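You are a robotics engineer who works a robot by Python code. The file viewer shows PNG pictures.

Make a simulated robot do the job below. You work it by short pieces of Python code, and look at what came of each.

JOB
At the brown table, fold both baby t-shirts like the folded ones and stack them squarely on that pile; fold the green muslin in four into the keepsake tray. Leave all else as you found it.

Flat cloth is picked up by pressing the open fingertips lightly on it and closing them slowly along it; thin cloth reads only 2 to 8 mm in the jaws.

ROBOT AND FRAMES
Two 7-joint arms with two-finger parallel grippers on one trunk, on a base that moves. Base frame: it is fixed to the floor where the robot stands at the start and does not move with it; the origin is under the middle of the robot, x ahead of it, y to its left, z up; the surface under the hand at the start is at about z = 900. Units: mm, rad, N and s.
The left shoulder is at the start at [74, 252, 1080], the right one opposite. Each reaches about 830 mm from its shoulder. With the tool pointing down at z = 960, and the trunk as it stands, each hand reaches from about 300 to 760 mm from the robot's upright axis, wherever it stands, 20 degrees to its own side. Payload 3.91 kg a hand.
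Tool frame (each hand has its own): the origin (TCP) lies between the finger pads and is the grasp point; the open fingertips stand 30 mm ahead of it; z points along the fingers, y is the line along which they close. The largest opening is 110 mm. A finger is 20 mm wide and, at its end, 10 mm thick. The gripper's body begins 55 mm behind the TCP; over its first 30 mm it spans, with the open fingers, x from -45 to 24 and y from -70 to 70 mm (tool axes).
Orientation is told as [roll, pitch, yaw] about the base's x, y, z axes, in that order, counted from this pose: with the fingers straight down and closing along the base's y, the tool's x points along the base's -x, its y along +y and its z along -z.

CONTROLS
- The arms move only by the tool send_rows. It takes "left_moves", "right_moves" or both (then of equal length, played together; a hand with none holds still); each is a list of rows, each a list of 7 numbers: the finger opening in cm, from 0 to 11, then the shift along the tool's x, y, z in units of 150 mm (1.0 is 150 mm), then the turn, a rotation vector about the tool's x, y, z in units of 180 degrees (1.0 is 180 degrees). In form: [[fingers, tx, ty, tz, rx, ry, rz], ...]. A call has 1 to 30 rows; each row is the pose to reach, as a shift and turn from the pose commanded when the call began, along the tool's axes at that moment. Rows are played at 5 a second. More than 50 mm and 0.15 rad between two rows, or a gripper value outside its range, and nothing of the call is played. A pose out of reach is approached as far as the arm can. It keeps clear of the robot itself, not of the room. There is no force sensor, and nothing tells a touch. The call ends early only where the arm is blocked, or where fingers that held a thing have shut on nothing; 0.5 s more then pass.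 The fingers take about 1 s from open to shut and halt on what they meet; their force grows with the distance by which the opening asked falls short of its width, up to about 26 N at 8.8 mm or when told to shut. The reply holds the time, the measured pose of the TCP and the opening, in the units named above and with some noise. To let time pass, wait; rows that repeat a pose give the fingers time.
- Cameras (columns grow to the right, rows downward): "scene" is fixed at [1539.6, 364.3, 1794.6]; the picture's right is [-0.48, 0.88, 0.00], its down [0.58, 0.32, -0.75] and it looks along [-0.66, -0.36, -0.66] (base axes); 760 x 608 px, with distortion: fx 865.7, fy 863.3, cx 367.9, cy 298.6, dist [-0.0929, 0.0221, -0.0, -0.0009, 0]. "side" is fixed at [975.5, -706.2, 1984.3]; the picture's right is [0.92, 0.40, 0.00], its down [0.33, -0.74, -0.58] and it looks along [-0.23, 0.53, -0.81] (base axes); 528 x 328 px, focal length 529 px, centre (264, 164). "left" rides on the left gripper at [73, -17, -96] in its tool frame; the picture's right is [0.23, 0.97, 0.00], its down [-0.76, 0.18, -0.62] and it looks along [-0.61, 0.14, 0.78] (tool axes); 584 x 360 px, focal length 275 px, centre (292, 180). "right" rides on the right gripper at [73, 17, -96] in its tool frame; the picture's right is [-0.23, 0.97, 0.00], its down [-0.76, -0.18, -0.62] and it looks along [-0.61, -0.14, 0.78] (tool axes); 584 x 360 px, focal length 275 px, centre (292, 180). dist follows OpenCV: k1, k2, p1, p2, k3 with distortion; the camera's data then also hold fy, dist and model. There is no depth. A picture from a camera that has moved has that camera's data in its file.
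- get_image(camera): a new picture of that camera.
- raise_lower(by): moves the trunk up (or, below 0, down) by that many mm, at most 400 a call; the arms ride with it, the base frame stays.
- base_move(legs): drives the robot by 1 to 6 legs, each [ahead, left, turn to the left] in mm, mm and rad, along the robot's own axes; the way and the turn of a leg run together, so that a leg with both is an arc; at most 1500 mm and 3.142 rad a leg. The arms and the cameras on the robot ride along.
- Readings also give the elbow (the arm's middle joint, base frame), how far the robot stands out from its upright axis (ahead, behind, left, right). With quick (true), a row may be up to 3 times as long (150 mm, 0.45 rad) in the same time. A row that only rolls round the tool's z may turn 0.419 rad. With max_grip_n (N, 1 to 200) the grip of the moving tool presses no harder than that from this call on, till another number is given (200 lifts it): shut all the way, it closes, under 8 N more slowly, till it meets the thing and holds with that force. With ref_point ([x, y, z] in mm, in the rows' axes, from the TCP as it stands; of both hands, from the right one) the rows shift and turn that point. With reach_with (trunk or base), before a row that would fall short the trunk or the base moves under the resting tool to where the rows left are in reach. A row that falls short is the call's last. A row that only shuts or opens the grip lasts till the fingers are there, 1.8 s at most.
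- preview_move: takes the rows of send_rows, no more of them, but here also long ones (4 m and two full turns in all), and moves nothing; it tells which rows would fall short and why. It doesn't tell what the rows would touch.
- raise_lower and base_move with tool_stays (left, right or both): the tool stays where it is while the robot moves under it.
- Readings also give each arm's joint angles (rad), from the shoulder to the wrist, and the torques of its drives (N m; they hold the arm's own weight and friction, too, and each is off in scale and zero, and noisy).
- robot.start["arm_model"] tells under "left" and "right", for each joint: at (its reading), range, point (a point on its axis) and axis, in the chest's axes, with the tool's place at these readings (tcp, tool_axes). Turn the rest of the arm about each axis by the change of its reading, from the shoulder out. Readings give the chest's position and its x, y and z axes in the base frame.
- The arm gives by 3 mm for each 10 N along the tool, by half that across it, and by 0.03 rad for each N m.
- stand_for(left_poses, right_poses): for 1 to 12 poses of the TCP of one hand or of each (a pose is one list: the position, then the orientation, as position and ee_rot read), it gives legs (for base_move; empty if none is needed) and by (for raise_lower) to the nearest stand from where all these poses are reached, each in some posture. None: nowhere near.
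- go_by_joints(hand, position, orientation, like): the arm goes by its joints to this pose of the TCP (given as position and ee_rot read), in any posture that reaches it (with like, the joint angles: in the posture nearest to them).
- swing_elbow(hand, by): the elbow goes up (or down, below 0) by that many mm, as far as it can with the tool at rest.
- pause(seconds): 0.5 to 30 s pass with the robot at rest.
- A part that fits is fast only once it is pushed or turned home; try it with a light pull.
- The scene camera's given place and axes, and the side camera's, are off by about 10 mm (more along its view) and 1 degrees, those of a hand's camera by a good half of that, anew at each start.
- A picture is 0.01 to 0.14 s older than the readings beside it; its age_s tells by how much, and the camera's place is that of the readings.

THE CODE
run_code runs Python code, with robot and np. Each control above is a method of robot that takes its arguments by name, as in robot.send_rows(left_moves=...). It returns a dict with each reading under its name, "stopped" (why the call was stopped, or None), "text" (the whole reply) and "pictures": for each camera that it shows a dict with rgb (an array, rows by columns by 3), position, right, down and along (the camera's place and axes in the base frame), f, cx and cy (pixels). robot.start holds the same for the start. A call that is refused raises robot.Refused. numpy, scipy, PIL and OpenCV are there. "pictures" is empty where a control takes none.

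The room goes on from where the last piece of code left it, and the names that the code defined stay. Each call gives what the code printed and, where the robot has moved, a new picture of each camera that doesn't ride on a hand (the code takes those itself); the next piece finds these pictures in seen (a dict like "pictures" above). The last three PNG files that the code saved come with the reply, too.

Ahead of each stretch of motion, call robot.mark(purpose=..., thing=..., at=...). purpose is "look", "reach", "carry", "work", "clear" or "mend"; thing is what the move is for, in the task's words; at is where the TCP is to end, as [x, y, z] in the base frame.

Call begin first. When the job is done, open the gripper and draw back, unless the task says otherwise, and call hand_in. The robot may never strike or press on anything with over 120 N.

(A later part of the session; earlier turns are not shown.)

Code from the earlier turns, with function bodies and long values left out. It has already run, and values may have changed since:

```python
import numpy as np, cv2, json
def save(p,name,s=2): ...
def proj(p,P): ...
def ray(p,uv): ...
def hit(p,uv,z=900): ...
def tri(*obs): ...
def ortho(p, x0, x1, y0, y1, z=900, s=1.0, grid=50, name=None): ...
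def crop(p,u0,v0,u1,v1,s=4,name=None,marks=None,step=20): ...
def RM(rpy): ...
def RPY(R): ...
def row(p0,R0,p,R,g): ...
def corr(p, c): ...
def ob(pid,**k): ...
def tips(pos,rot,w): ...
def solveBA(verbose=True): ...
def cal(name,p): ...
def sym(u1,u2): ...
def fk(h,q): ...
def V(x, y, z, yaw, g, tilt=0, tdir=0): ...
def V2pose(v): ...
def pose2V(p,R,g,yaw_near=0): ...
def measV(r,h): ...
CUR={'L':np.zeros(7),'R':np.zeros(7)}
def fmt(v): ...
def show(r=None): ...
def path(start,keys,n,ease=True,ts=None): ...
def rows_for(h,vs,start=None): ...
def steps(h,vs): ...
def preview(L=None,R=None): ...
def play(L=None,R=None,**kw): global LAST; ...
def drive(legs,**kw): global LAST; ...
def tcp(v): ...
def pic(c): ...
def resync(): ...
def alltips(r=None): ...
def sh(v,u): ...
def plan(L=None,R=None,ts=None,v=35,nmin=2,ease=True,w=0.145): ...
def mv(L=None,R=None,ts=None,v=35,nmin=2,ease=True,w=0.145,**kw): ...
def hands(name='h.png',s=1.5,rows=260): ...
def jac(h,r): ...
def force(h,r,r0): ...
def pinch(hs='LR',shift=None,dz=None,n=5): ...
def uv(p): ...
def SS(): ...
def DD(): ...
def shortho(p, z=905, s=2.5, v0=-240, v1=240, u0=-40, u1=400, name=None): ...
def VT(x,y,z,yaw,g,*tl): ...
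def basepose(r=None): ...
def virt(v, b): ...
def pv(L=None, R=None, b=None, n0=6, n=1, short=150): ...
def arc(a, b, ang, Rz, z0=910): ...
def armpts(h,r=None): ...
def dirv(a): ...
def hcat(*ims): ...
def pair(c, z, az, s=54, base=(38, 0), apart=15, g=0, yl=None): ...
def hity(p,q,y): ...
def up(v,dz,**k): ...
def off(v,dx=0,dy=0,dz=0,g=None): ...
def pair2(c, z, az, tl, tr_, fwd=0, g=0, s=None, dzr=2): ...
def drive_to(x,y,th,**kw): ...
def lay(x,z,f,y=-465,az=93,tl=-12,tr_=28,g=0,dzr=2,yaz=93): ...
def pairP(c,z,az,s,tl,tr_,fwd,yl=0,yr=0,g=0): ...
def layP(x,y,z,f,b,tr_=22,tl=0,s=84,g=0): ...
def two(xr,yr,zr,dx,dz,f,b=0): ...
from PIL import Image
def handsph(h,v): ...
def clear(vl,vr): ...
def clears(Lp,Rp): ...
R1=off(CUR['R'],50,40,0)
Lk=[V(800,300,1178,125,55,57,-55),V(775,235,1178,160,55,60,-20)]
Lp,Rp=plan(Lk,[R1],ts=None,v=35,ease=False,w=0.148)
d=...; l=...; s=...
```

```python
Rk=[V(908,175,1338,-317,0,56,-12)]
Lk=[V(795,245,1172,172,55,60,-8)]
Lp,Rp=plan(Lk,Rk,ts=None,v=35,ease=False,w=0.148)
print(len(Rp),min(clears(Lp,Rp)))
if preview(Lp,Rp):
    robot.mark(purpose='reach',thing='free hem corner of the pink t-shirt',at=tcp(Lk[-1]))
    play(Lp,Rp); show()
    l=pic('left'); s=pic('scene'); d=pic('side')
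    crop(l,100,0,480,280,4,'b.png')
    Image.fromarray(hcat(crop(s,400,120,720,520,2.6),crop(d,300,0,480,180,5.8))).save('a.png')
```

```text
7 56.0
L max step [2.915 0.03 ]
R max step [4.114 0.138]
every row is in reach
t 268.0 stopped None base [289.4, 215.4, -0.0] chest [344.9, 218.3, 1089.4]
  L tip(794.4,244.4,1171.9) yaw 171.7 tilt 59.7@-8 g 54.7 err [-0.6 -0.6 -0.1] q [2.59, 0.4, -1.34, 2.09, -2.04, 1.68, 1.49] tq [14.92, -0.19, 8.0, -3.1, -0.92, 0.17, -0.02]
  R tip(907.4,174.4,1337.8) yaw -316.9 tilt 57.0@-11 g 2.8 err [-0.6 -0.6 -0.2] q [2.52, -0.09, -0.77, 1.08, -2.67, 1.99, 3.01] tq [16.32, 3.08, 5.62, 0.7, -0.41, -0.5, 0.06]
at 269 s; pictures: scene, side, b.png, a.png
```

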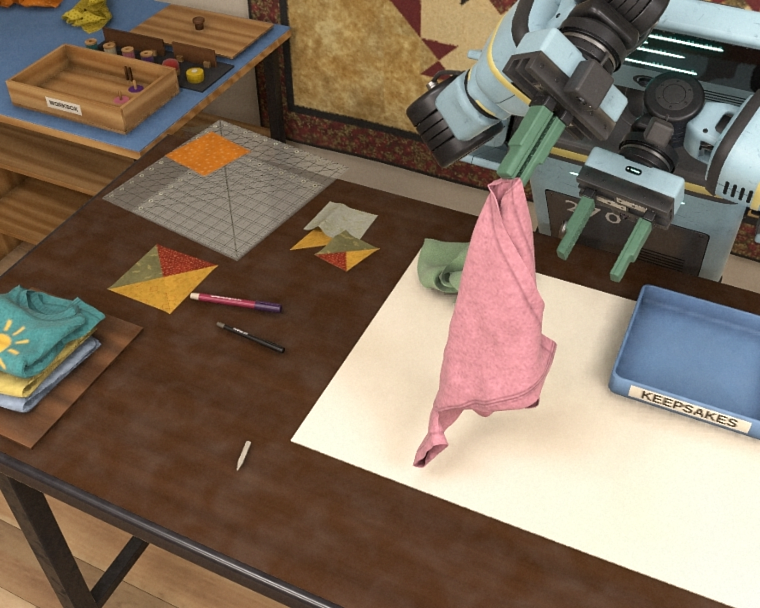

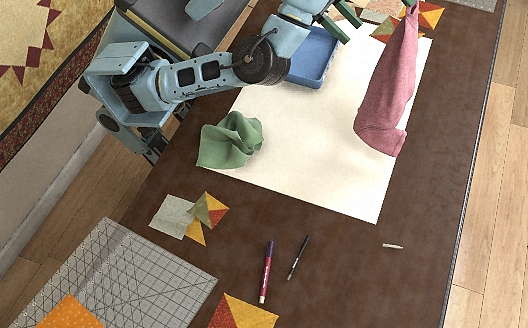

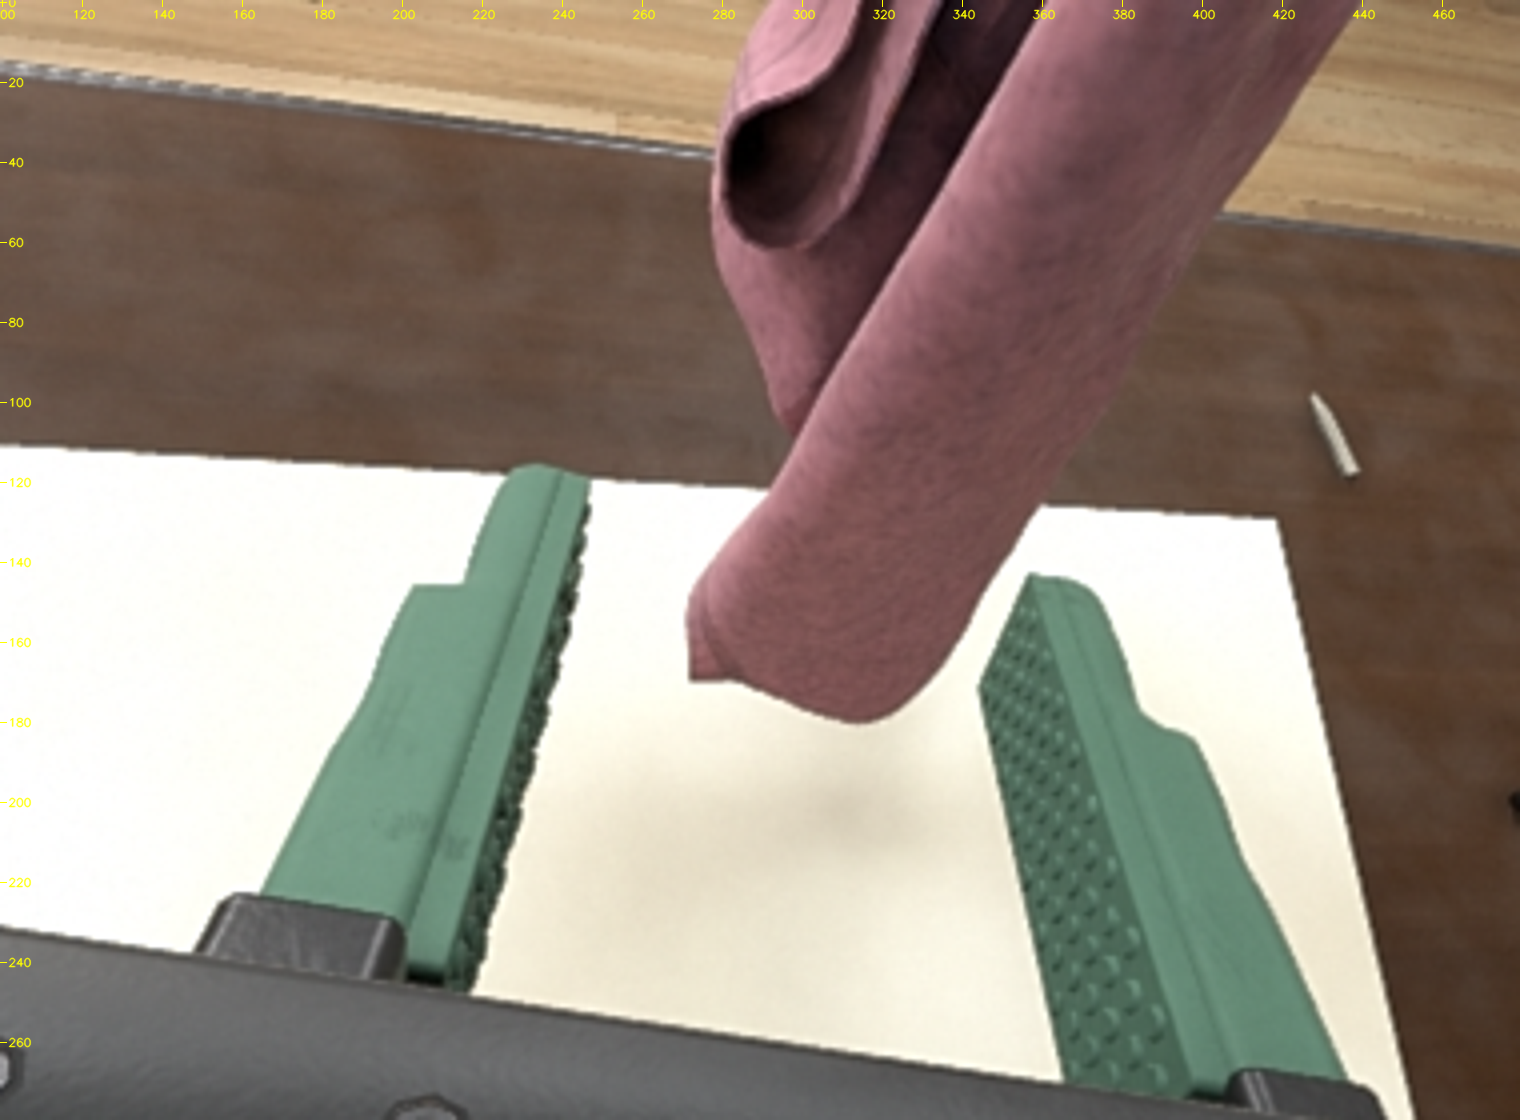

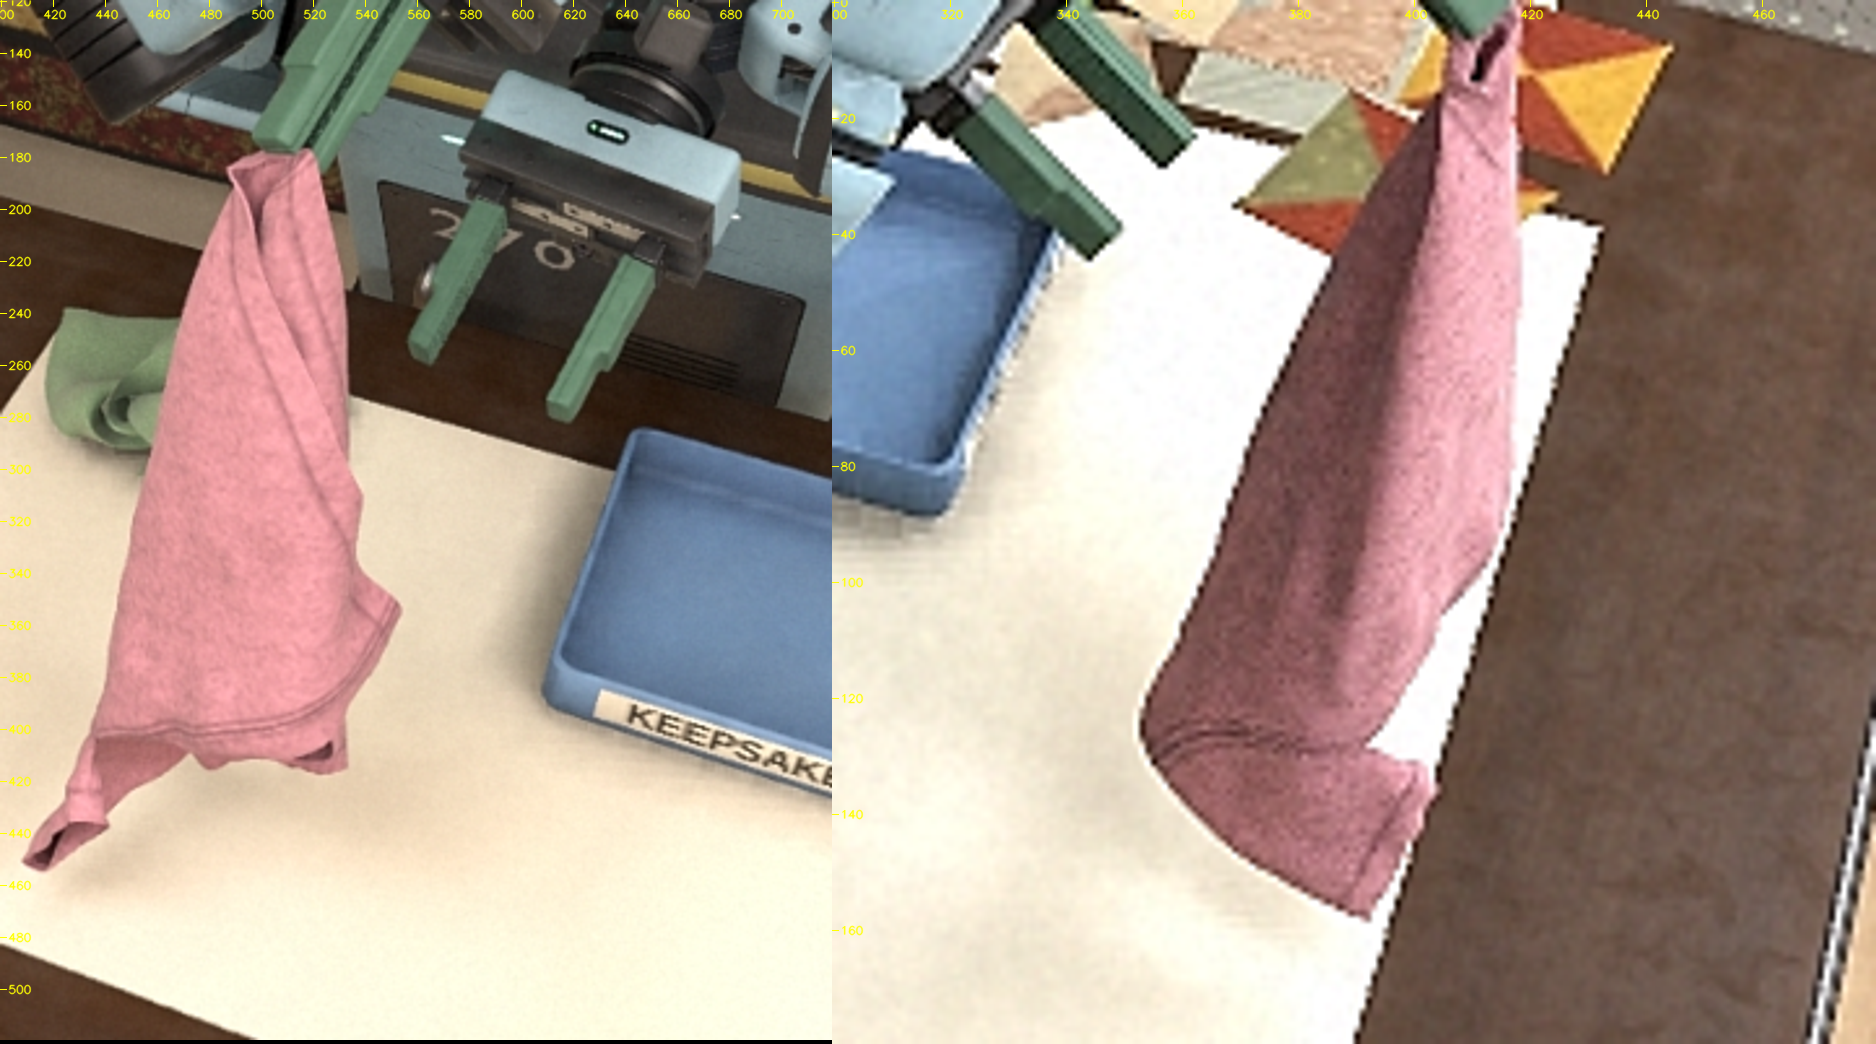

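```python
for q in [(281,34),(281,45),(297,61)]: print(q,tri((l,q),(s,(554,354))))
X=tri((l,(281,40)),(s,(554,354)))[0]
def onx(p,uv,x):
    o,dd=ray(p,uv); return (o+dd*(x-o[0])/dd[0]).round(0)
for q in [(297,61),(315,46),(333,2),(313,2),(303,20),(325,52),(310,90),(358,2)]: print(q,onx(l,q,X[0]-5))
```

```text
(281, 34) (array([ 908. ,  248.3, 1140.7]), [0.2, 0.2])
(281, 45) (array([ 902.7,  247.4, 1135.2]), [0.3, 0.3])
(297, 61) (array([ 894.4,  239.7, 1128.2]), [6.0, 6.0])
(297, 61) [ 900.  232. 1124.]
(315, 46) [ 900.  222. 1141.]
(333, 2) [ 900.  220. 1178.]
(313, 2) [ 900.  233. 1176.]
(303, 20) [ 900.  236. 1162.]
(325, 52) [ 900.  212. 1137.]
(310, 90) [ 900.  212. 1090.]
(358, 2) [ 900.  203. 1181.]
at 269 s; pictures: none, as the robot has not moved
```

```python
resync()
Lk=[V(860,243,1163,148,44,60,-8),V(921,235,1130,142,43,60,-8)]
Lp,Rp=plan(Lk,None,v=25)
print(len(Lp),clears(Lp,None))
if preview(Lp,None):
    robot.mark(purpose='reach',thing='free hem corner of the pink t-shirt',at=tcp(Lk[-1]))
    play(Lp,None); show()
    l=pic('left'); s=pic('scene')
    Image.fromarray(hcat(crop(l,160,0,440,260,3.5),crop(s,480,280,640,440,5.6))).save('a.png')
```

```text
7 [45.0, 33.0, 19.0, 12.0, 18.0, 34.0, 47.0]
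L max step [24.418  0.131]
every row is in reach
t 272.8 stopped None base [289.5, 215.4, -0.0] chest [344.9, 218.5, 1089.4]
  L tip(920.8,234.4,1129.1) yaw 142.1 tilt 59.4@-8 g 44.8 err [-0.2 -0.6 -0.9] q [2.5, 0.36, -1.55, 1.75, -2.18, 1.36, 0.82] tq [18.57, 0.6, 8.97, -2.18, -1.02, -0.07, 0.03]
  R tip(907.5,174.8,1337.7) yaw -316.9 tilt 57.1@-11 g 2.8 err [ 0.1  0.4 -0.1] q [2.52, -0.09, -0.77, 1.08, -2.67, 1.99, 3.01] tq [16.43, 3.33, 5.62, 1.25, -0.43, -0.54, 0.02]
at 273 s; pictures: scene, side, a.png
```

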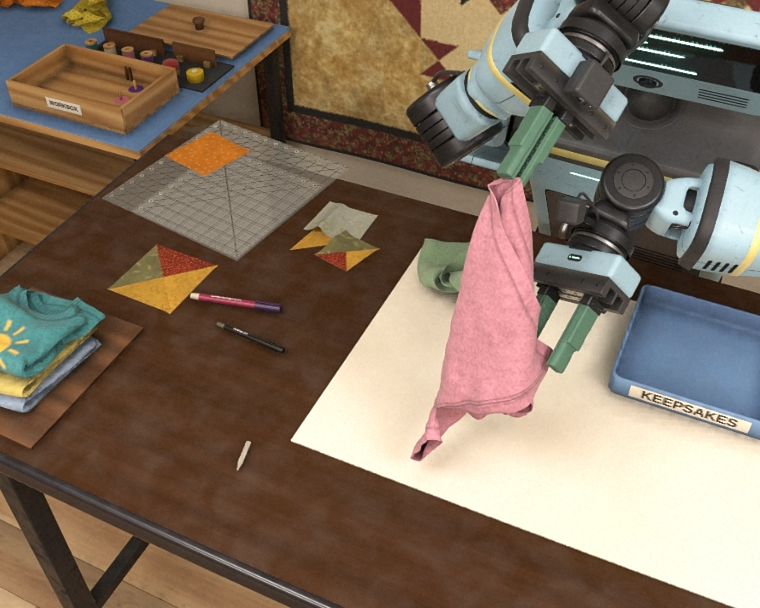

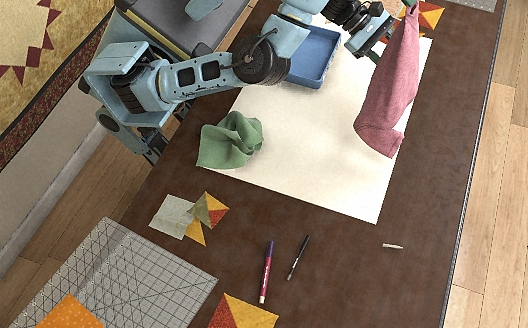

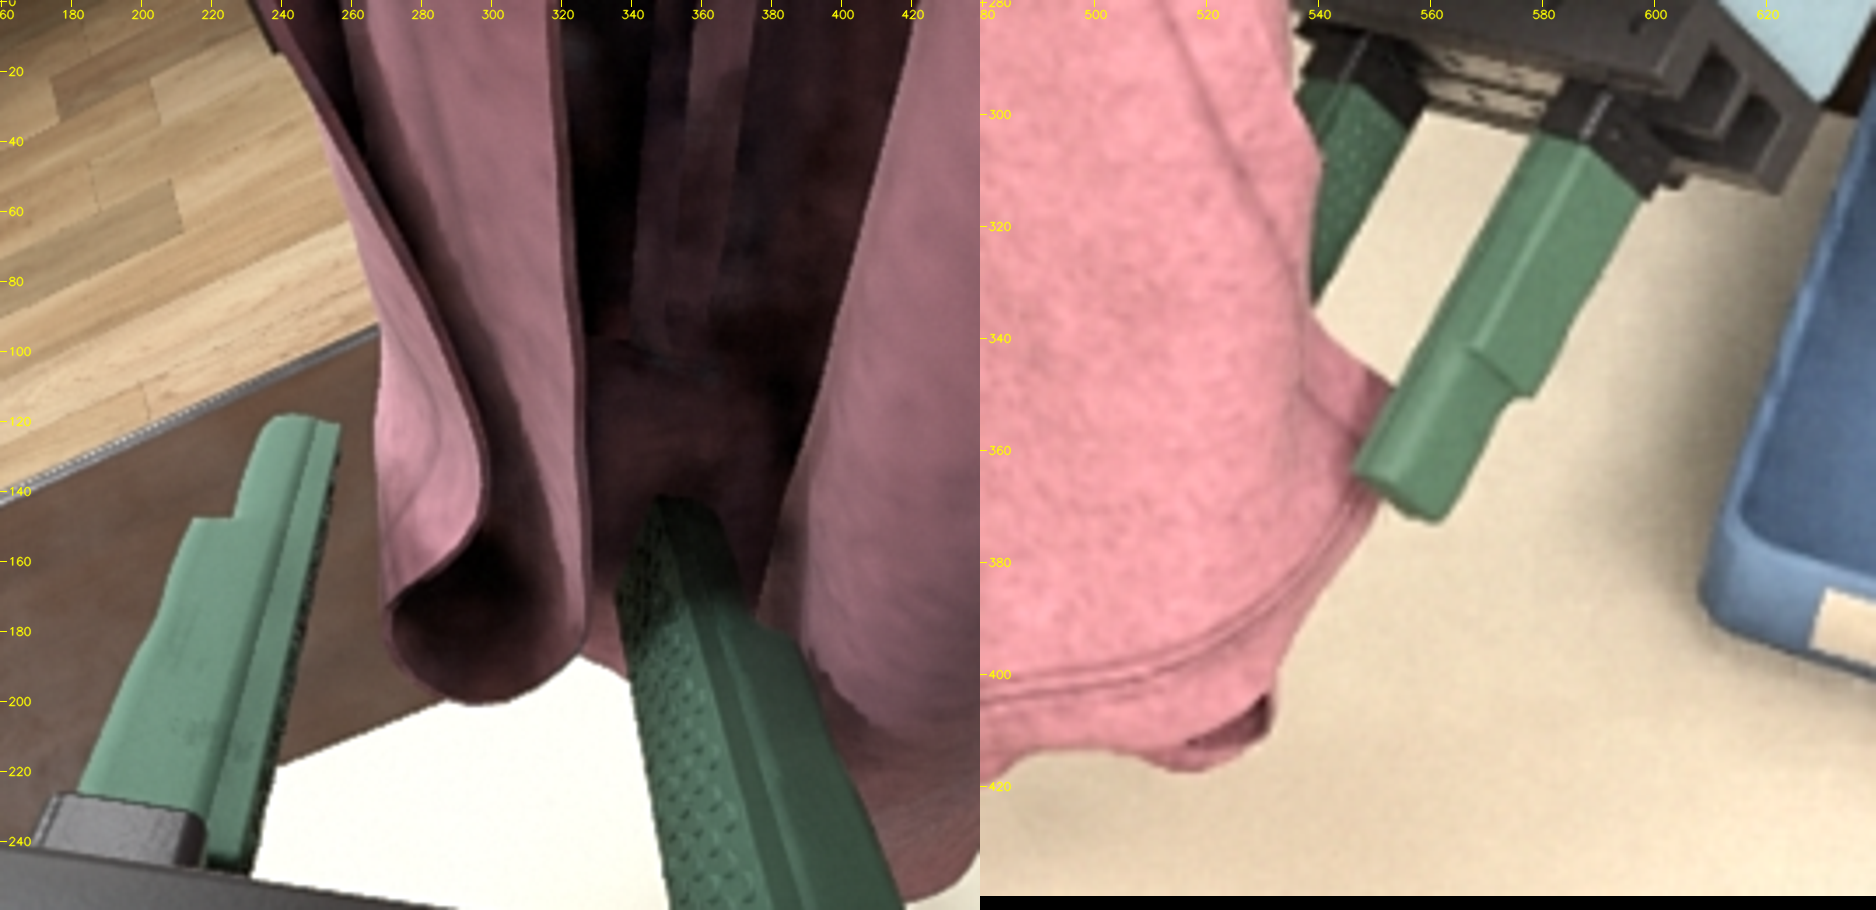

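```python
resync()
robot.mark(purpose='reach',thing='free hem corner of the pink t-shirt',at=tcp(CUR['L']))
v=CUR['L'].copy(); ax=V2pose(v)[1][:,2]
P=[]
for k,g in [(4,42),(8,34),(9,24),(9,14),(9,0),(9,0),(9,0)]:
    w=v.copy(); w[:3]+=ax*k; w[6]=g; P.append(w)
play(P,None); show()
l=pic('left'); crop(l,160,0,440,260,3.5,'a.png')
Lk=[V(930,255,1165,128,0,59,-11),V(945,250,1225,108,0,57,-14),V(975,225,1268,90,0,55,-14)]
Rk=[V(915,130,1325,-245,0,56,0),V(945,65,1295,-168,0,55,8),V(975,18,1268,-90,0,55,14)]
Lp,Rp=plan(Lk,Rk,ts=[0,1,2,3],v=35,ease=False,w=0.149)
print(len(Lp),clears(Lp,Rp),[round(np.linalg.norm(a[:3]-b[:3])) for a,b in zip(Lp,Rp)])
print(preview(Lp,Rp))
```

```text
t 276.0 stopped None base [289.5, 215.4, -0.0] chest [345.0, 218.5, 1089.4]
  L tip(928.6,233.5,1124.9) yaw 142.2 tilt 59.5@-8 g 3.1 err [0.1 0.2 0.2] q [2.49, 0.35, -1.55, 1.73, -2.19, 1.35, 0.82] tq [18.97, -0.18, 8.93, -2.13, -0.96, 0.01, -0.03]
  R tip(907.7,174.7,1337.6) yaw -316.9 tilt 57.1@-11 g 2.8 err [ 0.2 -0.1 -0.1] q [2.52, -0.09, -0.77, 1.08, -2.67, 1.99, 3.01] tq [16.73, 3.11, 5.34, 1.07, -0.44, -0.6, 0.02]
27 [52.0, 51.0, 46.0, 42.0, 42.0, 45.0, 50.0, 56.0, 60.0, 60.0, 56.0, 48.0, 41.0, 38.0, 40.0, 46.0, 56.0, 60.0, 65.0, 72.0, 80.0, 90.0, 86.0, 74.0, 64.0, 55.0, 50.0] [220, 218, 216, 214, 212, 210, 208, 206, 204, 201, 199, 197, 195, 194, 194, 195, 196, 198, 199, 201, 202, 204, 205, 205, 206, 207, 207]
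L max step [7.636 0.039]
R max step [9.811 0.148]
right hand would fall short: row 23, 24, 25, 26, 27 (row 23: joint 5, 6, 7 at its end (1 is at the shoulder); short by 3.0 mm and 2.775 rad; another posture of the arm reaches the last pose; with reach_with the robot looks for a place from which the rows are in reach)
False
at 277 s; pictures: scene, side, a.png
```

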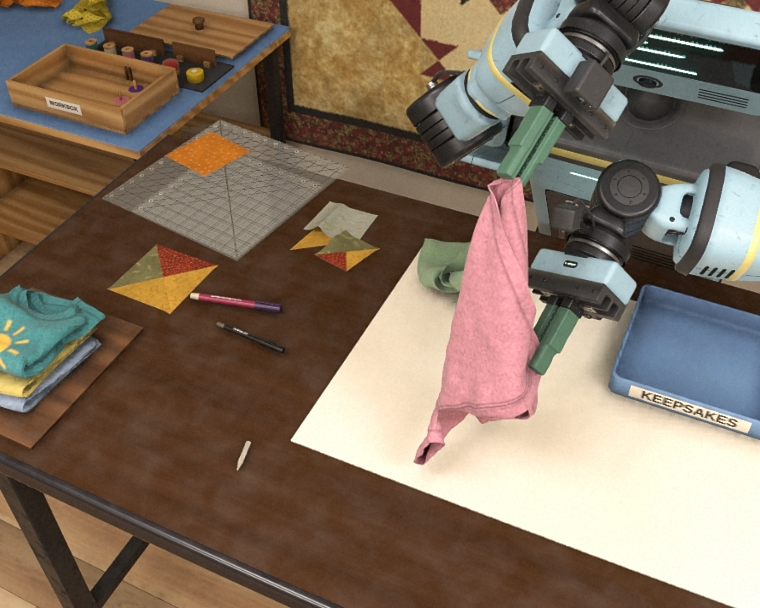

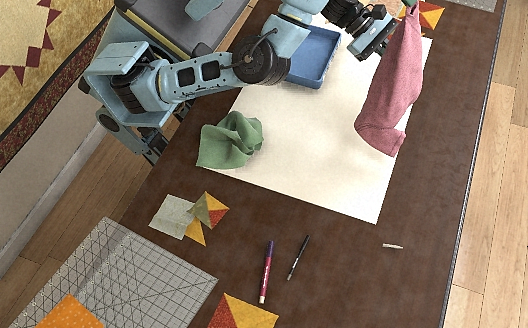

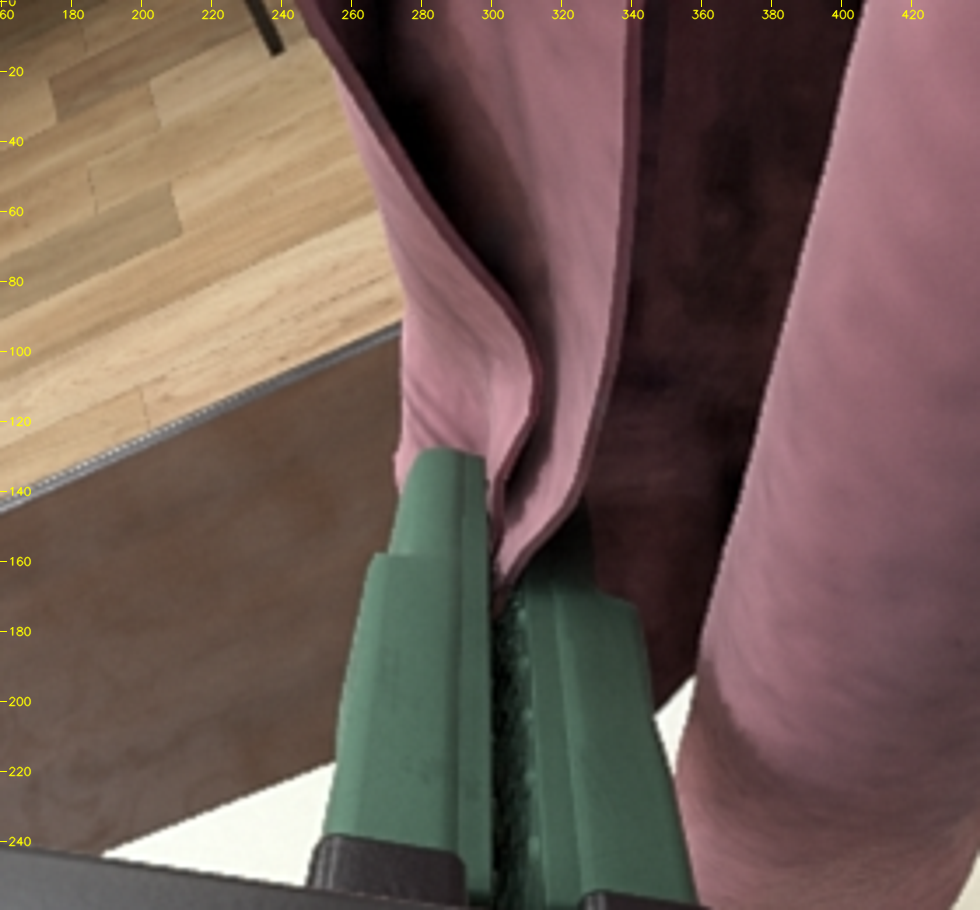

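```python
if preview(Lp[:18],Rp[:18]):
    robot.mark(purpose='mend',thing='spread the pink t-shirt by its hem',at=tcp(Rk[-1]))
    play(Lp[:18],Rp[:18])
    play(Lp[18:],Rp[18:]); show()
    l,r_=hands('c.png',rows=360)
    s=pic('scene'); d=pic('side')
    Image.fromarray(hcat(crop(s,300,160,700,600,2.4),crop(d,330,0,528,220,4.8))).save('a.png')
```

```text
L max step [7.636 0.039]
R max step [9.811 0.145]
every row is in reach
t 283.8 stopped None base [289.4, 215.4, -0.0] chest [345.0, 218.7, 1089.3]
  L tip(976.2,225.8,1267.1) yaw 90.3 tilt 54.5@-14 g 2.9 err [ 1.2  0.8 -0.9] q [2.69, 0.16, -1.48, 1.09, -1.78, 1.28, -0.56] tq [19.31, 1.79, 6.78, -2.43, -0.81, -0.49, -0.03]
  R tip(977.2,18.7,1268.0) yaw -89.7 tilt 56.0@15 g 2.8 err [2.2 0.7 0. ] q [2.51, 0.6, -1.18, 1.35, -1.87, 1.38, -0.82] tq [16.99, -1.17, 7.8, -0.59, -0.42, -0.56, 0.09]
at 285 s; pictures: scene, side, c.png, a.png
```

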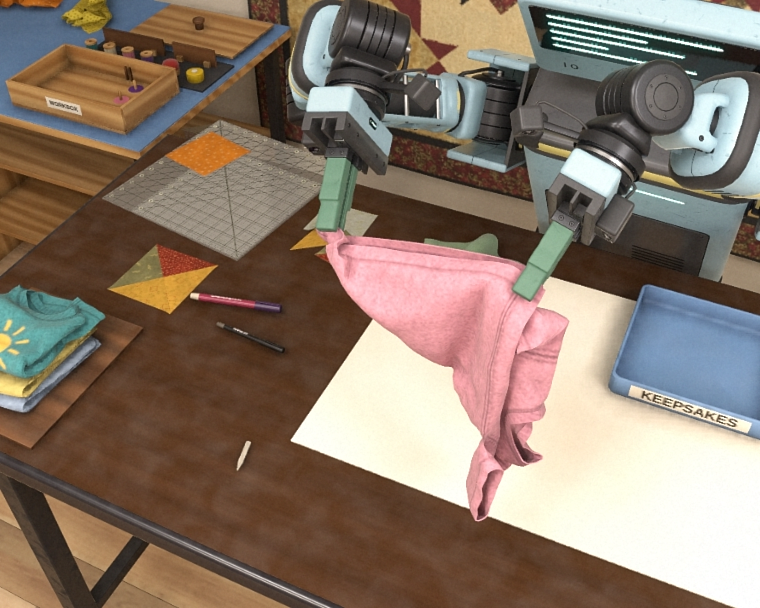

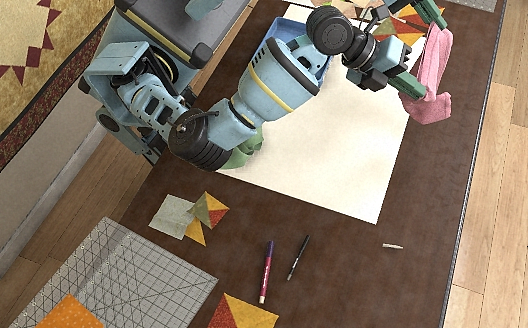

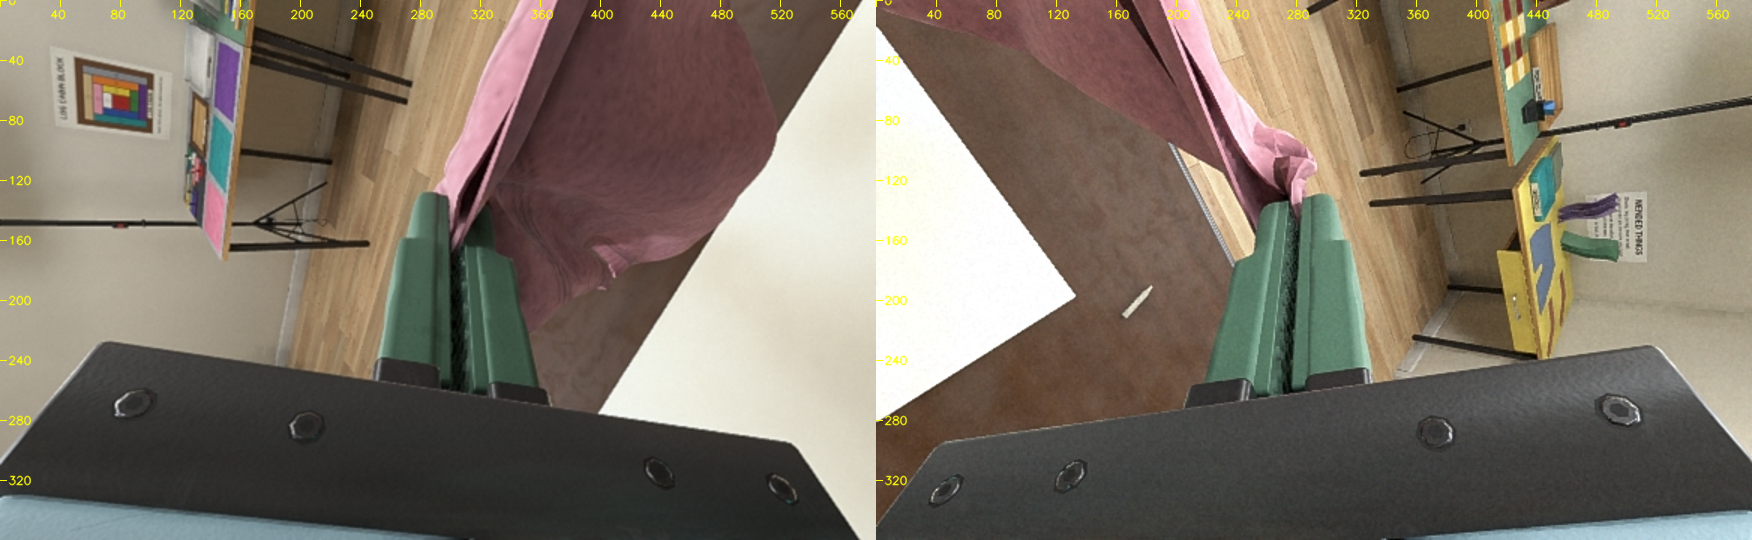

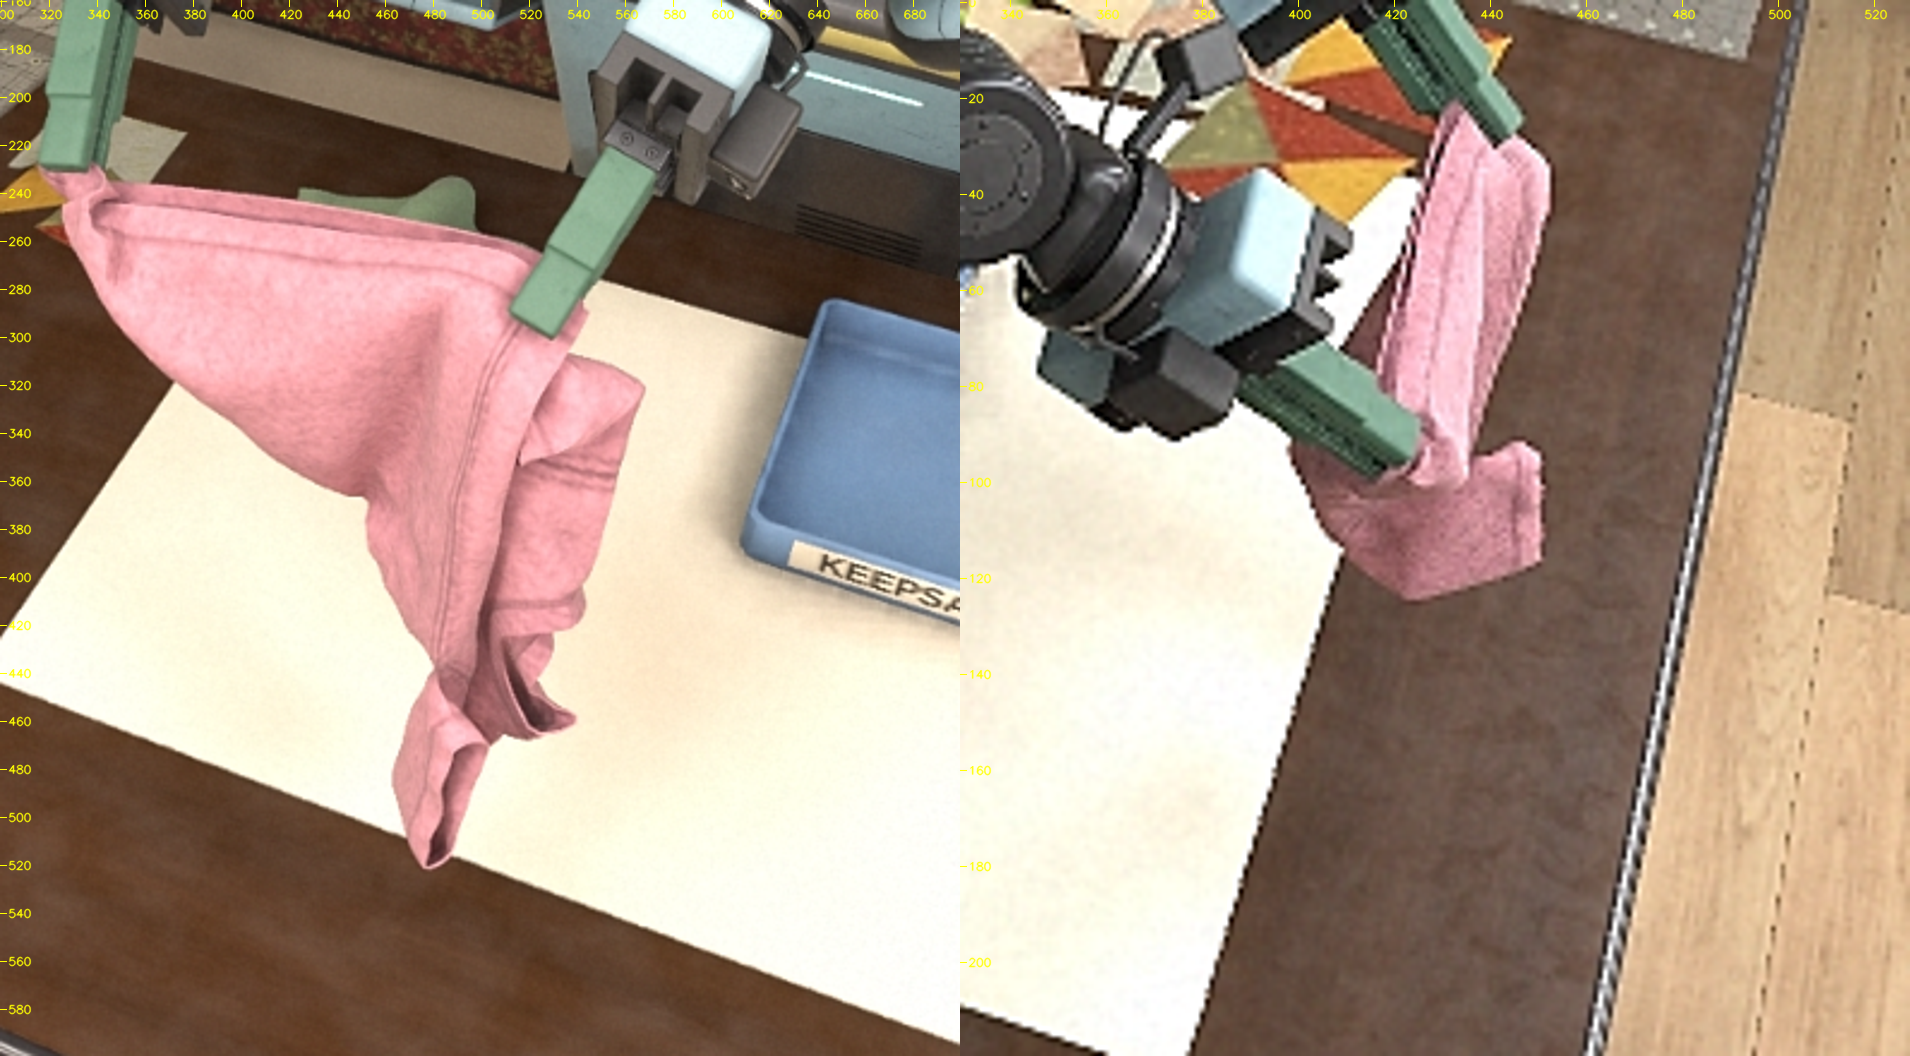

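```python
im=l['rgb'].astype(float); im=(np.clip(im/150,0,1)**0.8*255).astype(np.uint8)
l2=dict(l); l2['rgb']=im
crop(l2,270,40,530,250,6,'a.png')
crop(s,470,250,590,480,6,'b.png');
```

```text
at 285 s; pictures: a.png, b.png
```

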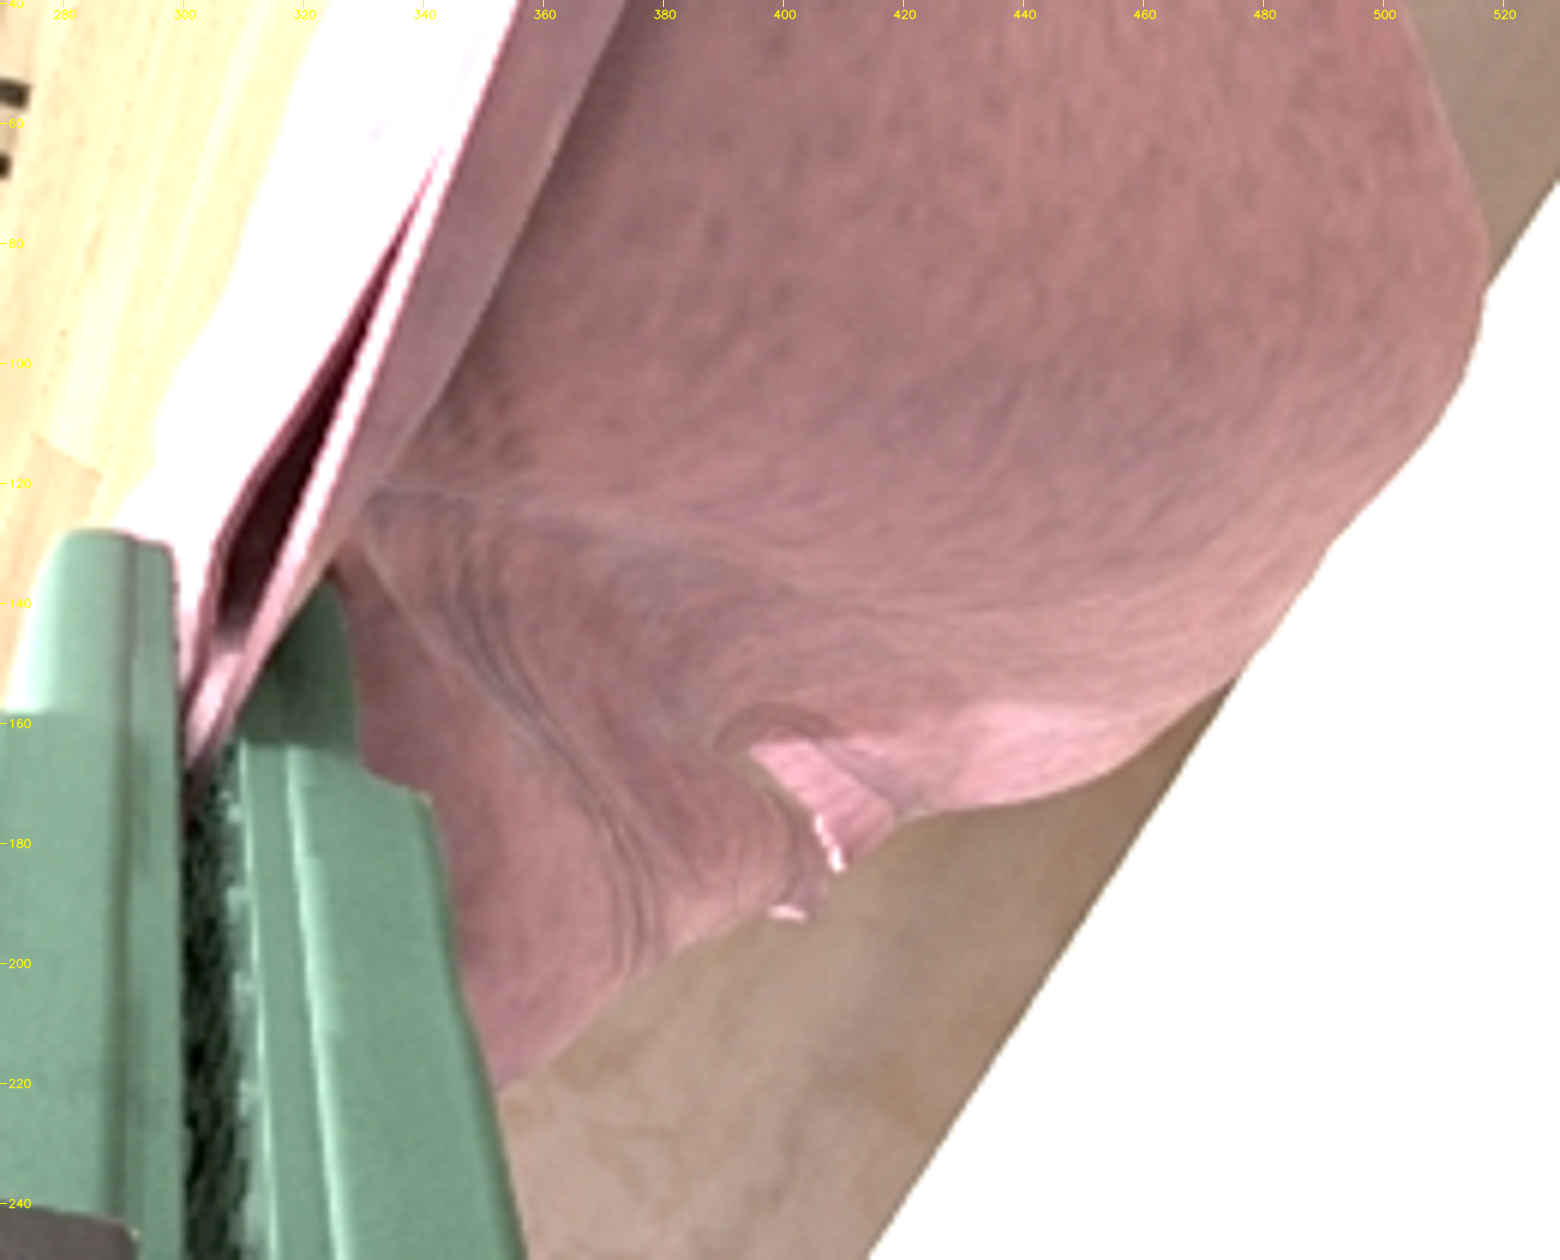

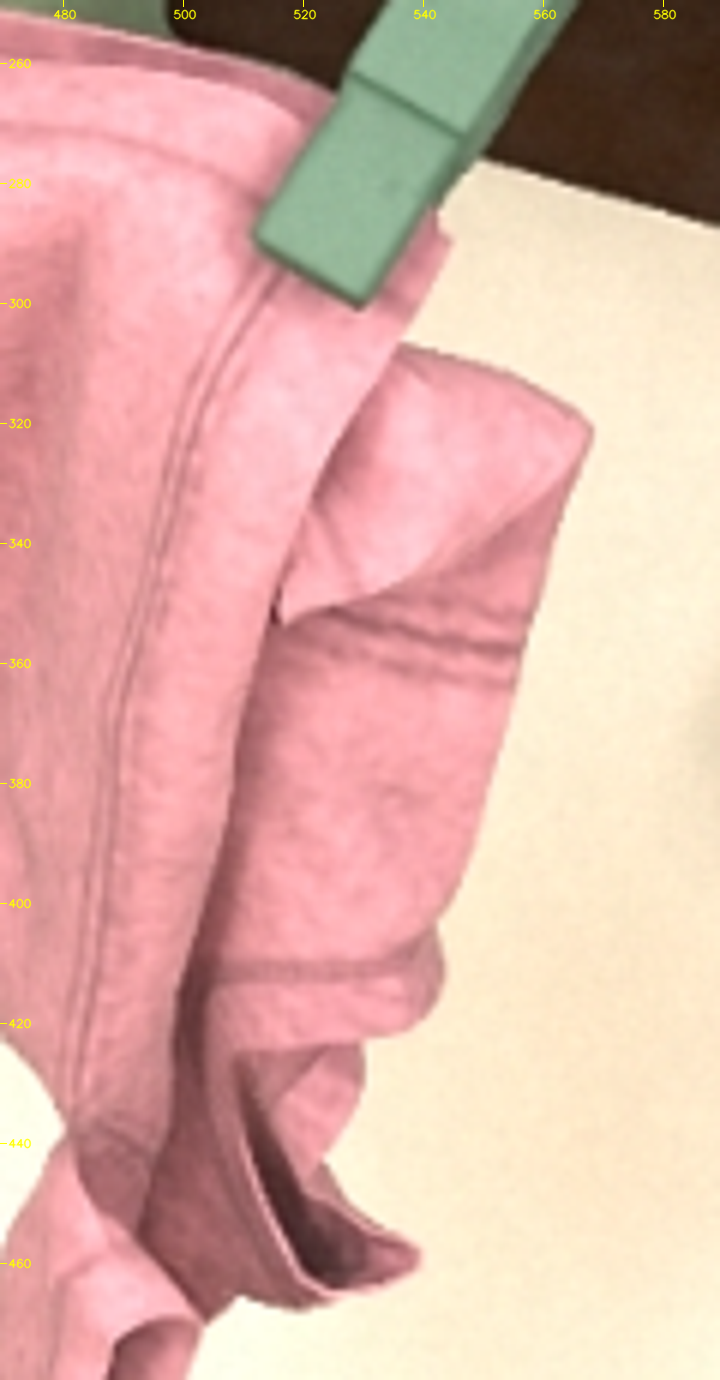

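```python
resync()
Lk=[V(945,212,1205,90,0,56,-45),V(912,178,1135,90,0,60,-80)]
Rk=[V(945,55,1305,-90,0,52,15),V(905,100,1335,-90,0,48,18)]
Lp,Rp=plan(Lk,Rk,ts=[0,1,2],v=25,ease=True)
print(len(Lp),clears(Lp,Rp),[round(np.linalg.norm(a[:3]-b[:3])) for a,b in zip(Lp,Rp)])
```

```text
10 [55.0, 62.0, 72.0, 83.0, 97.0, 111.0, 128.0, 134.0, 130.0, 129.0] [203, 197, 191, 187, 186, 188, 193, 200, 208, 215]
at 285 s; pictures: none, as the robot has not moved
```

```python
Lk[-1]=V(910,175,1143,90,0,60,-80)
Lp,Rp=plan(Lk,Rk,ts=[0,1,2],v=25,ease=True)
w=Lp[-1].copy(); 
Lp=Lp+[w.copy(),off(w,g=14),off(w,g=30),off(w,g=30),off(w,g=30)]; Rp=Rp+[Rp[-1]]*5
if preview(Lp,Rp):
    robot.mark(purpose='mend',thing='shed the nipped sleeve of the pink t-shirt',at=tcp(Lk[-1]))
    play(Lp,Rp); show()
    l=pic('left'); s=pic('scene'); d=pic('side')
    crop(l,100,0,480,280,4,'b.png')
    Image.fromarray(hcat(crop(s,300,120,680,520,2.6),crop(d,300,0,480,200,5.2))).save('a.png')
```

```text
L max step [17.128  0.135]
R max step [15.87   0.019]
every row is in reach
t 289.1 stopped None base [289.5, 215.4, -0.0] chest [345.0, 218.5, 1089.4]
  L tip(909.3,174.7,1143.4) yaw 90.0 tilt 60.2@-81 g 30.0 err [-0.7 -0.3  0.4] q [2.2, 0.35, -1.13, 1.25, -1.15, 1.1, -0.68] tq [21.91, -1.0, 7.52, 1.06, 0.16, -0.66, -0.05]
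  R tip(903.7,99.7,1334.4) yaw -89.5 tilt 48.9@18 g 2.8 err [-1.3 -0.3 -0.6] q [2.69, 0.39, -1.14, 1.21, -1.74, 1.62, -0.72] tq [15.88, 0.78, 6.53, -1.37, -0.24, -0.69, 0.02]
at 290 s; pictures: scene, side, b.png, a.png
```

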